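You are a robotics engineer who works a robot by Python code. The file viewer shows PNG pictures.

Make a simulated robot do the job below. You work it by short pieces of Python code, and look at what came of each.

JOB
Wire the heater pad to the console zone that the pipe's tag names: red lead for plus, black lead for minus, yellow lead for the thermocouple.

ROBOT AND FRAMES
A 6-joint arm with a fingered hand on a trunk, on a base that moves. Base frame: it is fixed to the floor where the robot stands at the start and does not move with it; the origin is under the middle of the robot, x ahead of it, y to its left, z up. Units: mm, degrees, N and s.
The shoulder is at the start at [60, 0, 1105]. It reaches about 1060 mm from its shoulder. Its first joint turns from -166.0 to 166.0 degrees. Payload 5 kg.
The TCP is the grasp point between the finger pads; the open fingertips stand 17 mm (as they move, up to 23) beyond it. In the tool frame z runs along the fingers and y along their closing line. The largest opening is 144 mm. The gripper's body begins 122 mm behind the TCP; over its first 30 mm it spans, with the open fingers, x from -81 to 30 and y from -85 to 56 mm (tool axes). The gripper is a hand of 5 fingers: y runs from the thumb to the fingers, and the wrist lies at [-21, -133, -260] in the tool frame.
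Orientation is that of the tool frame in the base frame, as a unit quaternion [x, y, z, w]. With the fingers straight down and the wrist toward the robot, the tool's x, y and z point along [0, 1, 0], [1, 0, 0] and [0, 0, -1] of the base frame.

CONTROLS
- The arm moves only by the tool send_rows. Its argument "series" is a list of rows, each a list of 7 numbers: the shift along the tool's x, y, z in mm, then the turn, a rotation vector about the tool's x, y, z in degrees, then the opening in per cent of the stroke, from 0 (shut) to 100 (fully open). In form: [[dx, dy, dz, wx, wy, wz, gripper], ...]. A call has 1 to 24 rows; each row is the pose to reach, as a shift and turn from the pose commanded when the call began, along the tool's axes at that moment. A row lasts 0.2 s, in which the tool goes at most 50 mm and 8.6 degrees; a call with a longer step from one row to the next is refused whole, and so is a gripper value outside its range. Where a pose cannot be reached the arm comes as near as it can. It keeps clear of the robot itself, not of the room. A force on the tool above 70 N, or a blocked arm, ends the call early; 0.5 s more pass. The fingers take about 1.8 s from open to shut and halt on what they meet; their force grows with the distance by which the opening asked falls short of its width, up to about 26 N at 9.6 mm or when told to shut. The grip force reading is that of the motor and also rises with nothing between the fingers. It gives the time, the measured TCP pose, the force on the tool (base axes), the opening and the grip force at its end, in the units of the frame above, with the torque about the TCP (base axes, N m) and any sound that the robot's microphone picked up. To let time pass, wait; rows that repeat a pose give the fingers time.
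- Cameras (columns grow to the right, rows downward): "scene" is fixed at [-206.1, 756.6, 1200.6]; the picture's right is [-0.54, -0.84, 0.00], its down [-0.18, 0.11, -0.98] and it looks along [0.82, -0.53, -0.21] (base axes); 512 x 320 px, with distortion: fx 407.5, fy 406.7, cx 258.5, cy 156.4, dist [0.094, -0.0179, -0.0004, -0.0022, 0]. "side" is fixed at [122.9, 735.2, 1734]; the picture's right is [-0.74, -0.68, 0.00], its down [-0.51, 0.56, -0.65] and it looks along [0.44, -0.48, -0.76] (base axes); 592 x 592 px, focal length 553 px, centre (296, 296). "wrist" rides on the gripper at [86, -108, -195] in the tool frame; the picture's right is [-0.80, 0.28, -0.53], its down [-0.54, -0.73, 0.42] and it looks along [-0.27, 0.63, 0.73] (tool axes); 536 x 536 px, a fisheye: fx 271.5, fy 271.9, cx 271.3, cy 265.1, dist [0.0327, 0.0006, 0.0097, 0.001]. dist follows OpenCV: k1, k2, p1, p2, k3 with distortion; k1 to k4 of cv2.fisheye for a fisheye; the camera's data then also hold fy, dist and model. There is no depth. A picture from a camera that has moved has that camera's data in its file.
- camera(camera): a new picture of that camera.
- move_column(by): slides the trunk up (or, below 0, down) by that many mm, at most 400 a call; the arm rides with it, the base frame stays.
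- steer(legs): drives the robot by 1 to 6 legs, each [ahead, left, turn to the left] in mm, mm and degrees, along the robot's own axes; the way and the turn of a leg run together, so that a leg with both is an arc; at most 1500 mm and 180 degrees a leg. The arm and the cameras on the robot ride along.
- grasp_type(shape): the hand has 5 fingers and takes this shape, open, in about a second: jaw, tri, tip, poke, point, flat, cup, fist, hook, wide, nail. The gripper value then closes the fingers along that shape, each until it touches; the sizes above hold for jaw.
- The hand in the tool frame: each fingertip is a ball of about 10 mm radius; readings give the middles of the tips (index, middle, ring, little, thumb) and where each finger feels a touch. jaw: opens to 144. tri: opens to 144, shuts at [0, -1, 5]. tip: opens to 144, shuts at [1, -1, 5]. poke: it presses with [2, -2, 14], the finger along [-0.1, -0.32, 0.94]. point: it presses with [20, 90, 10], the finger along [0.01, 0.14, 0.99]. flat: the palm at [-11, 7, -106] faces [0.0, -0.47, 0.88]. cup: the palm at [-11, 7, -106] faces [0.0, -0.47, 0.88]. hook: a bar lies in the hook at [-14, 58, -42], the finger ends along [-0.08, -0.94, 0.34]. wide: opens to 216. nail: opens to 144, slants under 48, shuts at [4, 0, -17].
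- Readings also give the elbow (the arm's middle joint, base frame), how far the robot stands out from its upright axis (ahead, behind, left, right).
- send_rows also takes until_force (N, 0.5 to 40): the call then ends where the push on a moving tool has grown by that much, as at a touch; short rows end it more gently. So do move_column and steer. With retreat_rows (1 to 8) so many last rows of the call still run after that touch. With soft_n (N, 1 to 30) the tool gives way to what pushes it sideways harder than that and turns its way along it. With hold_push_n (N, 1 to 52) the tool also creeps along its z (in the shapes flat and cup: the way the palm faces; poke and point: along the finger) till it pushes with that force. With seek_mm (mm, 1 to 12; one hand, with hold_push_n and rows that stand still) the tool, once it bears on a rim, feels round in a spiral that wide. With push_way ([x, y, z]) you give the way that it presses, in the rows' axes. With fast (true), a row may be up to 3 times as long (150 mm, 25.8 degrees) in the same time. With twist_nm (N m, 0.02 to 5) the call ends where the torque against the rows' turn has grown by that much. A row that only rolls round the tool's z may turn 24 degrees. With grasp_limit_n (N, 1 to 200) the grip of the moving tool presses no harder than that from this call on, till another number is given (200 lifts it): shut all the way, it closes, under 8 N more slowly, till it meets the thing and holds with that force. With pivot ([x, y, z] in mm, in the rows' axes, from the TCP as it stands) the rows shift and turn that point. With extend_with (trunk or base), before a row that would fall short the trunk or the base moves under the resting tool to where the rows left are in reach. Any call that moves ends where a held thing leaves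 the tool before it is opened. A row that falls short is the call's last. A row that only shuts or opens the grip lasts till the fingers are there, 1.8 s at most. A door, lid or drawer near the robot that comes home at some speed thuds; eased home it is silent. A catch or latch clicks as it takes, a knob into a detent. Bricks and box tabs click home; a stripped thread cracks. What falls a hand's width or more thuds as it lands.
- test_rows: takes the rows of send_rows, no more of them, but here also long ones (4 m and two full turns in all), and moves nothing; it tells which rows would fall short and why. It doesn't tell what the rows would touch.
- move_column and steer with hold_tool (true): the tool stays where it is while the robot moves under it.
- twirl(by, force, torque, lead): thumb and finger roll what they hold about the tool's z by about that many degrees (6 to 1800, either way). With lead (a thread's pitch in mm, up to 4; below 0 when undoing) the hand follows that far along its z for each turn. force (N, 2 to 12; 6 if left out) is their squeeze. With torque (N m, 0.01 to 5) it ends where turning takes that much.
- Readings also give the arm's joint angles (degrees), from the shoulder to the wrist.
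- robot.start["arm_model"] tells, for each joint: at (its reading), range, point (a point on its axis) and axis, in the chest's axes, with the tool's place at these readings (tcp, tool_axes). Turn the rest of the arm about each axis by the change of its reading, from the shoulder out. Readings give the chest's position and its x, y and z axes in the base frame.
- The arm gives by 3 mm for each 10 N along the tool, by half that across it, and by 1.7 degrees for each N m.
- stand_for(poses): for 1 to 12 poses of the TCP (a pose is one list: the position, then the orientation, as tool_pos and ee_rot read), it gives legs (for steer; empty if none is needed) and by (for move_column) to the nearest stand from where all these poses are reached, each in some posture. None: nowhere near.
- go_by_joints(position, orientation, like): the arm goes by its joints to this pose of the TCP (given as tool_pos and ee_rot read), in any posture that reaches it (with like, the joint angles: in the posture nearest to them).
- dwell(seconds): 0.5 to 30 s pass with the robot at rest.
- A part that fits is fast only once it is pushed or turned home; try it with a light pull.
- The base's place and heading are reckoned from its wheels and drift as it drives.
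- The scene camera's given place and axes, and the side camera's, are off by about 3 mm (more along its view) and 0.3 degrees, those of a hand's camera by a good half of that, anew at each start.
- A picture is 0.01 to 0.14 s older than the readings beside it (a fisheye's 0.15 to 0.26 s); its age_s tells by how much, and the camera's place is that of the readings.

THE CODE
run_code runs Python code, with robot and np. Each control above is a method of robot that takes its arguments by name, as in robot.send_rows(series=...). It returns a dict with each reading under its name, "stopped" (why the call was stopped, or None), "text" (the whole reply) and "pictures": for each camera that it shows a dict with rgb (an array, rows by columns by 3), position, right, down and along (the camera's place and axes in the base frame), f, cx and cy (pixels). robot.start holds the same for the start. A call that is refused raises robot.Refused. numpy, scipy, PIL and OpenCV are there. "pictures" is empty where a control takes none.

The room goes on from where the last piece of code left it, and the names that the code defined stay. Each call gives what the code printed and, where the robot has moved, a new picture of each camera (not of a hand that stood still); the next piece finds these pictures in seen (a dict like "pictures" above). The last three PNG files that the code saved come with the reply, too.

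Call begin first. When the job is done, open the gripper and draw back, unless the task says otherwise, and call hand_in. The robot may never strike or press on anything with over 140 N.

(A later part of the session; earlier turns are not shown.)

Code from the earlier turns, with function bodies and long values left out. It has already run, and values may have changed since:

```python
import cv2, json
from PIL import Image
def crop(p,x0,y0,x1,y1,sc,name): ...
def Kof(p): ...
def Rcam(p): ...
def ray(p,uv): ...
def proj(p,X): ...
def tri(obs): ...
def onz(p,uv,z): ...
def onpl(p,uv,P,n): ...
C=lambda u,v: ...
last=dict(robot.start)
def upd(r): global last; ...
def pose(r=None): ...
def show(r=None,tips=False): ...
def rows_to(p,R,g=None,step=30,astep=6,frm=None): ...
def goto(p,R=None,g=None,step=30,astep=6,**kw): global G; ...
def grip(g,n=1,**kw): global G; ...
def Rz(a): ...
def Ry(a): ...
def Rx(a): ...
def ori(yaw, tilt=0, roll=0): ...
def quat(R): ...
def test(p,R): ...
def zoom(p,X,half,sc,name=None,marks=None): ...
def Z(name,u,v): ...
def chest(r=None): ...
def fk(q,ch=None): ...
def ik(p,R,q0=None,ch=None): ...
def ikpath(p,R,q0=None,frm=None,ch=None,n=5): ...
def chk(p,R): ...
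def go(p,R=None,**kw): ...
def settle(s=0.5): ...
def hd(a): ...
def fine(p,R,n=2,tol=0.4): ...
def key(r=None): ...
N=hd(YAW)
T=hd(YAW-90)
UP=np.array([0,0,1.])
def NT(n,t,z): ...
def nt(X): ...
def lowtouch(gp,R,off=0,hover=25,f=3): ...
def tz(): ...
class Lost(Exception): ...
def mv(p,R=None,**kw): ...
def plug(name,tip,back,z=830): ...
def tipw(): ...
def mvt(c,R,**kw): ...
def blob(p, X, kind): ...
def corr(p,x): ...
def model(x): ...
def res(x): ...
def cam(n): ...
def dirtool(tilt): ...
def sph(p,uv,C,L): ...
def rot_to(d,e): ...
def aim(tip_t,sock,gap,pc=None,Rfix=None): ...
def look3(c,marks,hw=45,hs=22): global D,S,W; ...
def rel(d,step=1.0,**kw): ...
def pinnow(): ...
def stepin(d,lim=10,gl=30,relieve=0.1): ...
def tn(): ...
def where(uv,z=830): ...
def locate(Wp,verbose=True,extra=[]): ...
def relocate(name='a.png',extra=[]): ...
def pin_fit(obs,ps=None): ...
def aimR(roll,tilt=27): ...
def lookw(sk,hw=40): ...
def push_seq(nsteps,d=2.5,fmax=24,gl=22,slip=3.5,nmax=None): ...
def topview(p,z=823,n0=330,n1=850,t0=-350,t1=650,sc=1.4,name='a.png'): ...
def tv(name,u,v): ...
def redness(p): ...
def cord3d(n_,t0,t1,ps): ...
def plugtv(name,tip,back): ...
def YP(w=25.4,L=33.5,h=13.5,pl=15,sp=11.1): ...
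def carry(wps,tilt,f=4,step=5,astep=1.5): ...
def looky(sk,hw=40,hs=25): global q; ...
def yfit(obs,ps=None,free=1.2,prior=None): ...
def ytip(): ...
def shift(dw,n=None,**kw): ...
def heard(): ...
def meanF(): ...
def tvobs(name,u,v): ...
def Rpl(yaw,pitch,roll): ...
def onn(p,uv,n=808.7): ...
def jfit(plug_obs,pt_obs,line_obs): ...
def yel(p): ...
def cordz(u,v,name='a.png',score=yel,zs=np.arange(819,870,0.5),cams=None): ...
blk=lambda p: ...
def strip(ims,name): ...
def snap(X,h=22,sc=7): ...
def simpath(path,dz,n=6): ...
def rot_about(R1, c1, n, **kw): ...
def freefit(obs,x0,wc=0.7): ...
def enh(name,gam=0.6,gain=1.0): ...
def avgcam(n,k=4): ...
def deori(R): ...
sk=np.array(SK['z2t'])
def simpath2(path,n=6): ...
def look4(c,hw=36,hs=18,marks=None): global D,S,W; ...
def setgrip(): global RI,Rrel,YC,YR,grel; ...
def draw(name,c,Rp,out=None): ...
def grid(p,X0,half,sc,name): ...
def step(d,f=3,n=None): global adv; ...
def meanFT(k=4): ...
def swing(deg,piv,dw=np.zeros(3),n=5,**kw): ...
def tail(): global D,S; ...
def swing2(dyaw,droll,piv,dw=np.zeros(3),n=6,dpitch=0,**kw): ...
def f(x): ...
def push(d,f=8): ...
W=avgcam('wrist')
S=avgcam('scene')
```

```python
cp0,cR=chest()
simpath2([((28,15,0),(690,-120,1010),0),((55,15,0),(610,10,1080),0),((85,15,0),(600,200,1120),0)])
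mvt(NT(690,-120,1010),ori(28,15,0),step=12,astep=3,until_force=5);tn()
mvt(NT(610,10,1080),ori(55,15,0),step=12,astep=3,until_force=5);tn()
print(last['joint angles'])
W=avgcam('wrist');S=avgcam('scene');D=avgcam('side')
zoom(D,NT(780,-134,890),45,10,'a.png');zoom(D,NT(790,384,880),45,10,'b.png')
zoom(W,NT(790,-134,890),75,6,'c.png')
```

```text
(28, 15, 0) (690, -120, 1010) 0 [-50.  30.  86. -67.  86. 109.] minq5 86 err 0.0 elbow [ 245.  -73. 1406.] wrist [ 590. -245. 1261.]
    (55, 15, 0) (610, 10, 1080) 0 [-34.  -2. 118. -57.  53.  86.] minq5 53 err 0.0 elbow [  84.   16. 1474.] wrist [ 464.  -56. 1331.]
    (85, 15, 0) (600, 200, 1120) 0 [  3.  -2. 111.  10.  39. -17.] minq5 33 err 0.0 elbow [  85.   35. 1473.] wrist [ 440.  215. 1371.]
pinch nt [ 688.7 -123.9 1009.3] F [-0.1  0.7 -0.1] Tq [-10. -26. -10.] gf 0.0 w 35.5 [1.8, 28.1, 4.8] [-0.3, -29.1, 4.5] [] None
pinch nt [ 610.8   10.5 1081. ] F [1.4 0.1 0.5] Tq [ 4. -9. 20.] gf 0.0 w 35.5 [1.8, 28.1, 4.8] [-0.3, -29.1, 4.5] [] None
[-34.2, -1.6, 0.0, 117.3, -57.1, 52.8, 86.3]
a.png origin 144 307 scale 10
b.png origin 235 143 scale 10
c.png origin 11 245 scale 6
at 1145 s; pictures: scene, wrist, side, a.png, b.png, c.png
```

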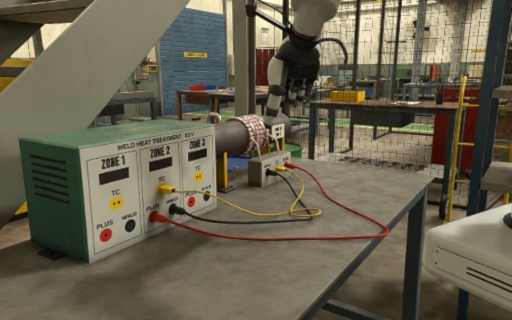

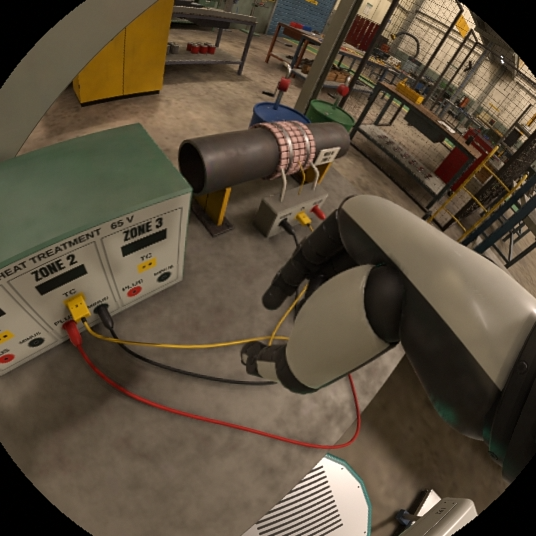

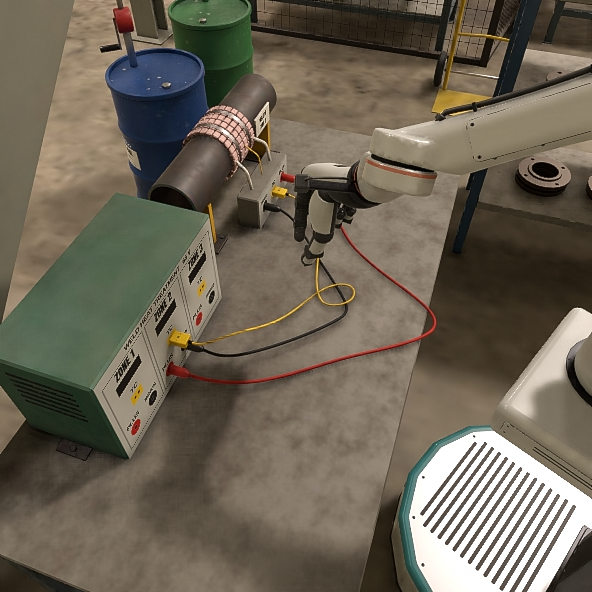

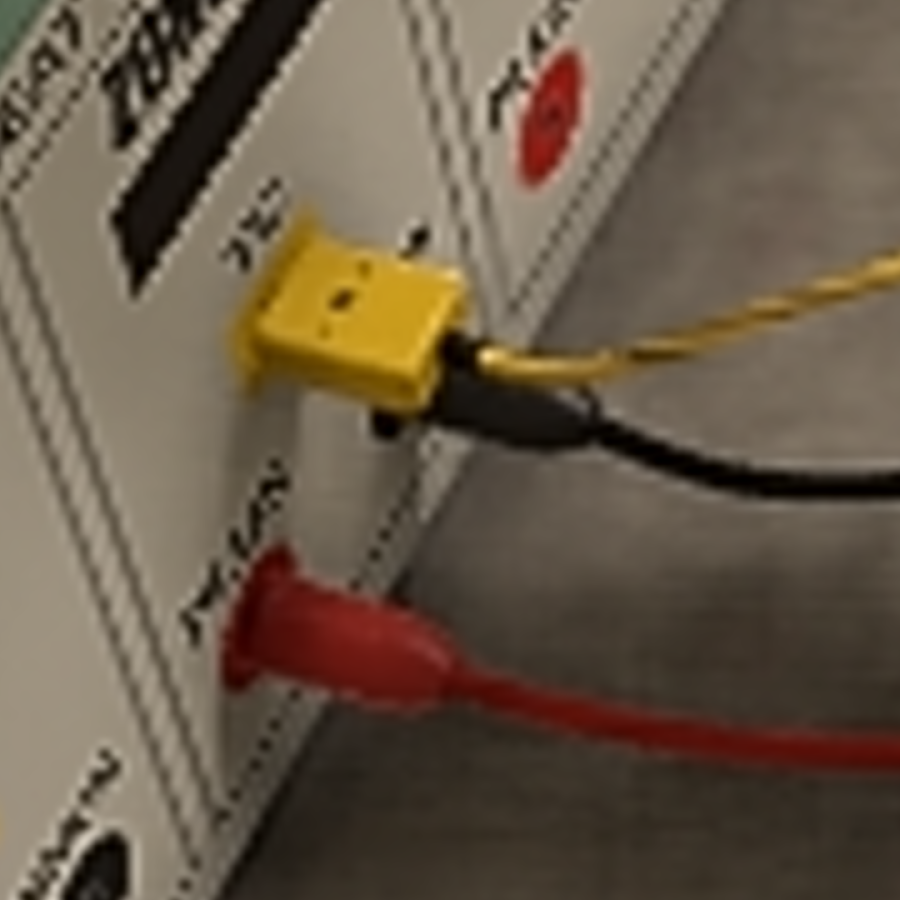

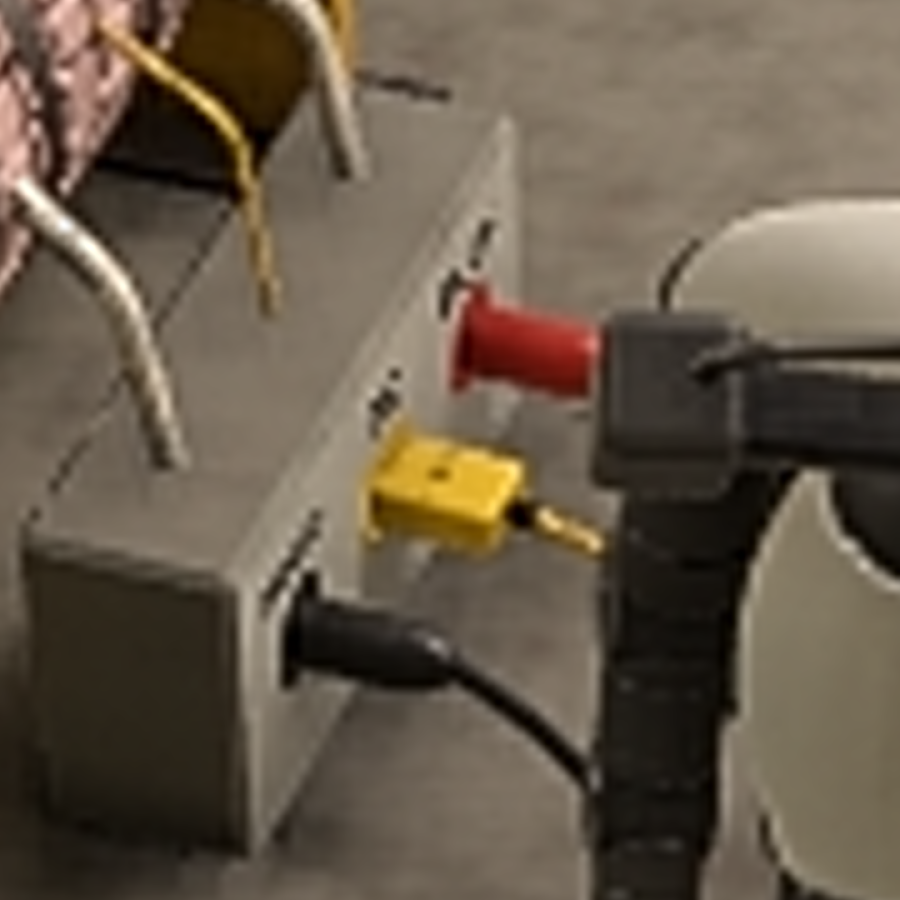

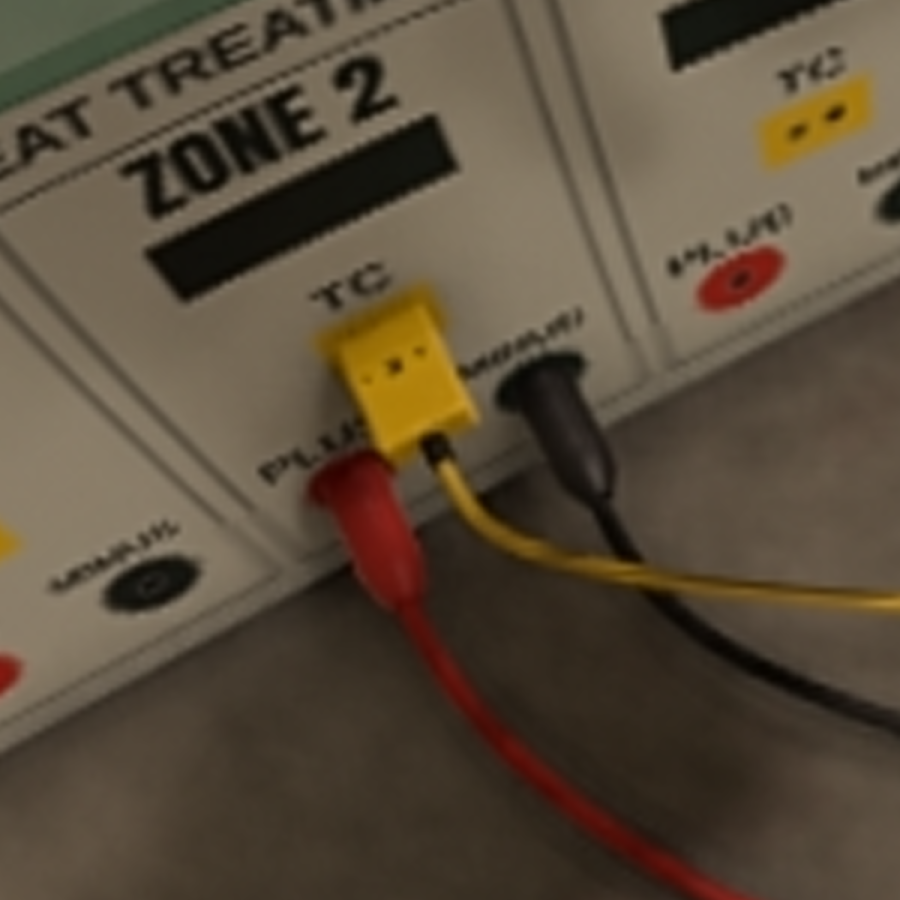

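```python
simpath2([((85,15,0),(600,200,1100),0),((100,15,0),(640,400,1040),0),((90,10,0),(520,260,1130),0)])
mvt(NT(600,200,1100),ori(85,15,0),step=12,astep=3,until_force=5);tn()
mvt(NT(640,400,1040),ori(100,15,0),step=12,astep=3,until_force=5);tn()
W=avgcam('wrist')
zoom(W,NT(815,400,930),100,4,'a.png')
mvt(NT(520,260,1130),ori(90,10,0),step=12,astep=3,until_force=5);tn()
grip(100,2,grasp_limit_n=200);upd(robot.dwell(seconds=5));print(last['text'])
S=avgcam('scene');D=avgcam('side')
Image.fromarray(np.hstack([robot.start['pictures']['side']['rgb'],D['rgb']])).save('b.png')
Image.fromarray(cv2.resize(np.vstack([robot.start['pictures']['scene']['rgb'],S['rgb']]),None,fx=2,fy=2,interpolation=cv2.INTER_CUBIC)).save('c.png')
```

```text
(85, 15, 0) (600, 200, 1100) 0 [  3.  -1. 113.  13.  36. -18.] minq5 31 err 0.0 elbow [  90.   37. 1473.] wrist [ 440.  215. 1351.]
    (100, 15, 0) (640, 400, 1040) 0 [ 22.  31.  80.  25.  57. -64.] minq5 38 err 0.0 elbow [ 210.  174. 1402.] wrist [ 490.  456. 1291.]
    (90, 10, 0) (520, 260, 1130) 0 [ 15.  -7. 115.  14.  47. -39.] minq5 47 err 0.0 elbow [  55.   19. 1475.] wrist [ 371.  269. 1388.]
pinch nt [ 600.1  201.8 1097. ] F [-0.3  1.3 -1. ] Tq [13. -5. 10.] gf 0.0 w 35.5 [1.8, 28.1, 4.8] [-0.3, -29.1, 4.5] [] None
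pinch nt [ 640.1  400.7 1041.6] F [0.5 0.4 0.6] Tq [ -5. -13.  20.] gf 0.1 w 35.5 [1.8, 28.1, 4.8] [-0.3, -29.1, 4.5] [] None
a.png origin 149 148 scale 4
pinch nt [ 520.2  258.2 1129.1] F [ 0.   0.4 -0.4] Tq [ 29. -42.  10.] gf 0.0 w 35.5 [1.8, 28.1, 4.8] [-0.3, -29.1, 4.5] [] None
time_s: 1181.5
tool_pos: [580.6, -30.7, 1134.4]
ee_rot: [0.703, 0.705, 0.065, -0.06]
wrist_force: [0.2, -0.5, -0.4]
mean force: [-0.02, 0.07, -0.02]
torque: [0.03, 0.01, -0.01]
width: 130.3
grasp_force: 0.1
shape: tip
fingertips: [[-0.5, 80.9, 3.8], [-12.5, -5.0, -66.5], [-35.2, -9.5, -78.7], [-50.7, -12.2, -88.4], [0.2, -82.8, 3.8]]
joint angles: [14.4, -7.2, 0.0, 114.9, 14.4, 46.6, -38.9]
elbow: [57.7, 1.0, 1478.4]
trunk travel left (down, up): [-528.0, 62.0]
robot x, y, heading: [-1.2, 1.9, -0.0]
stands out: [675.0, 319.0, 319.0, 319.0]
chest position: [0.9, -0.4, 1119.3]
chest axes: [[1.0, 0.0, -0.0006], [0.0, 1.0, -0.0002], [0.0006, 0.0002, 1.0]]
at 1182 s; pictures: scene, wrist, side, a.png, b.png, c.png
```

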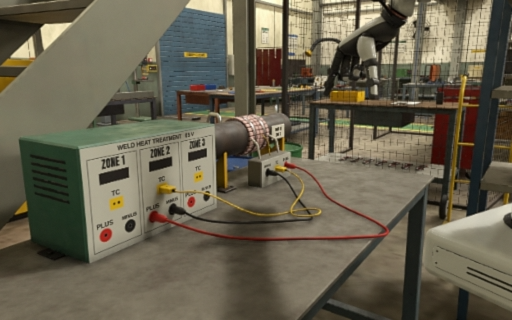

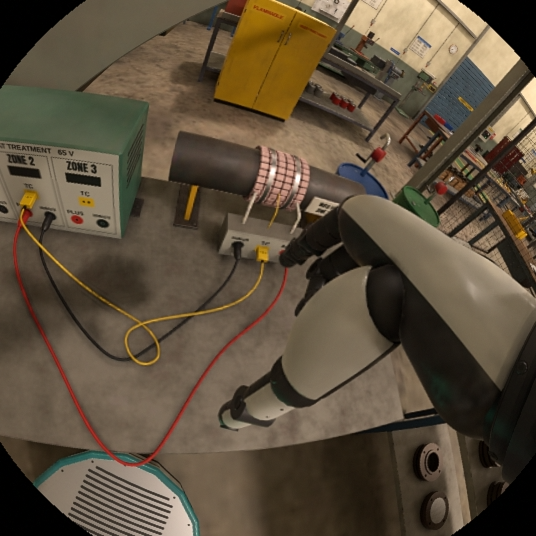

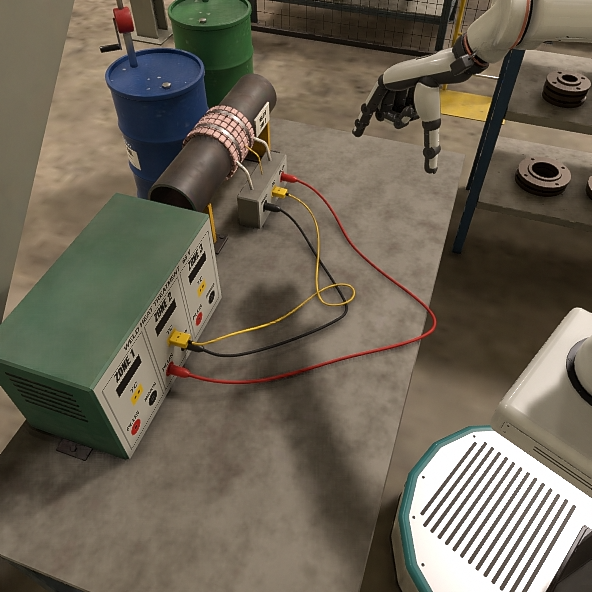

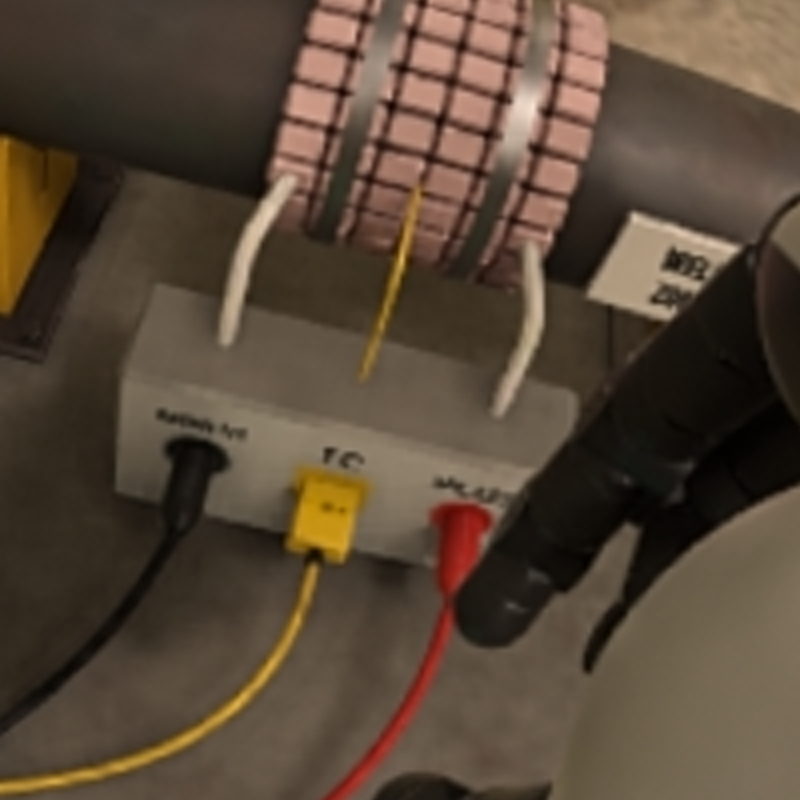

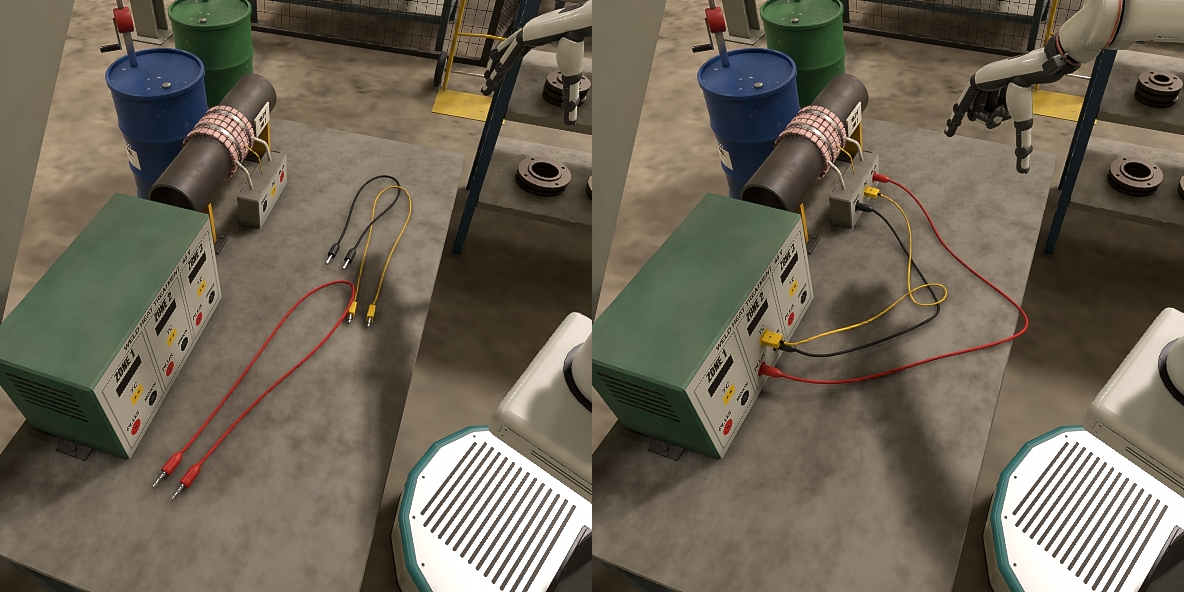

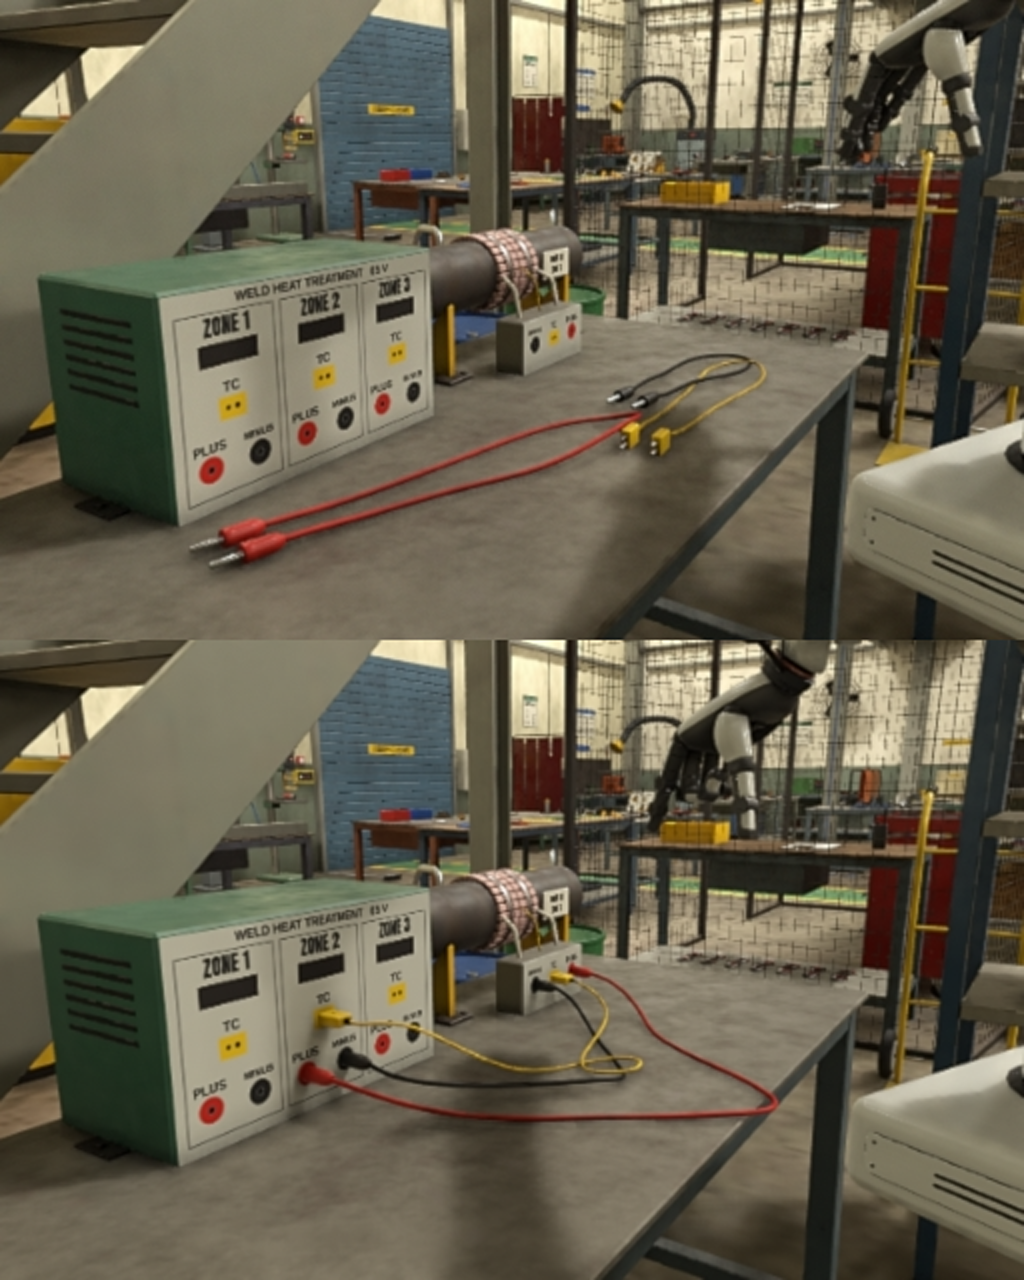

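Request:
hand_in()

```text
Handed in.
```

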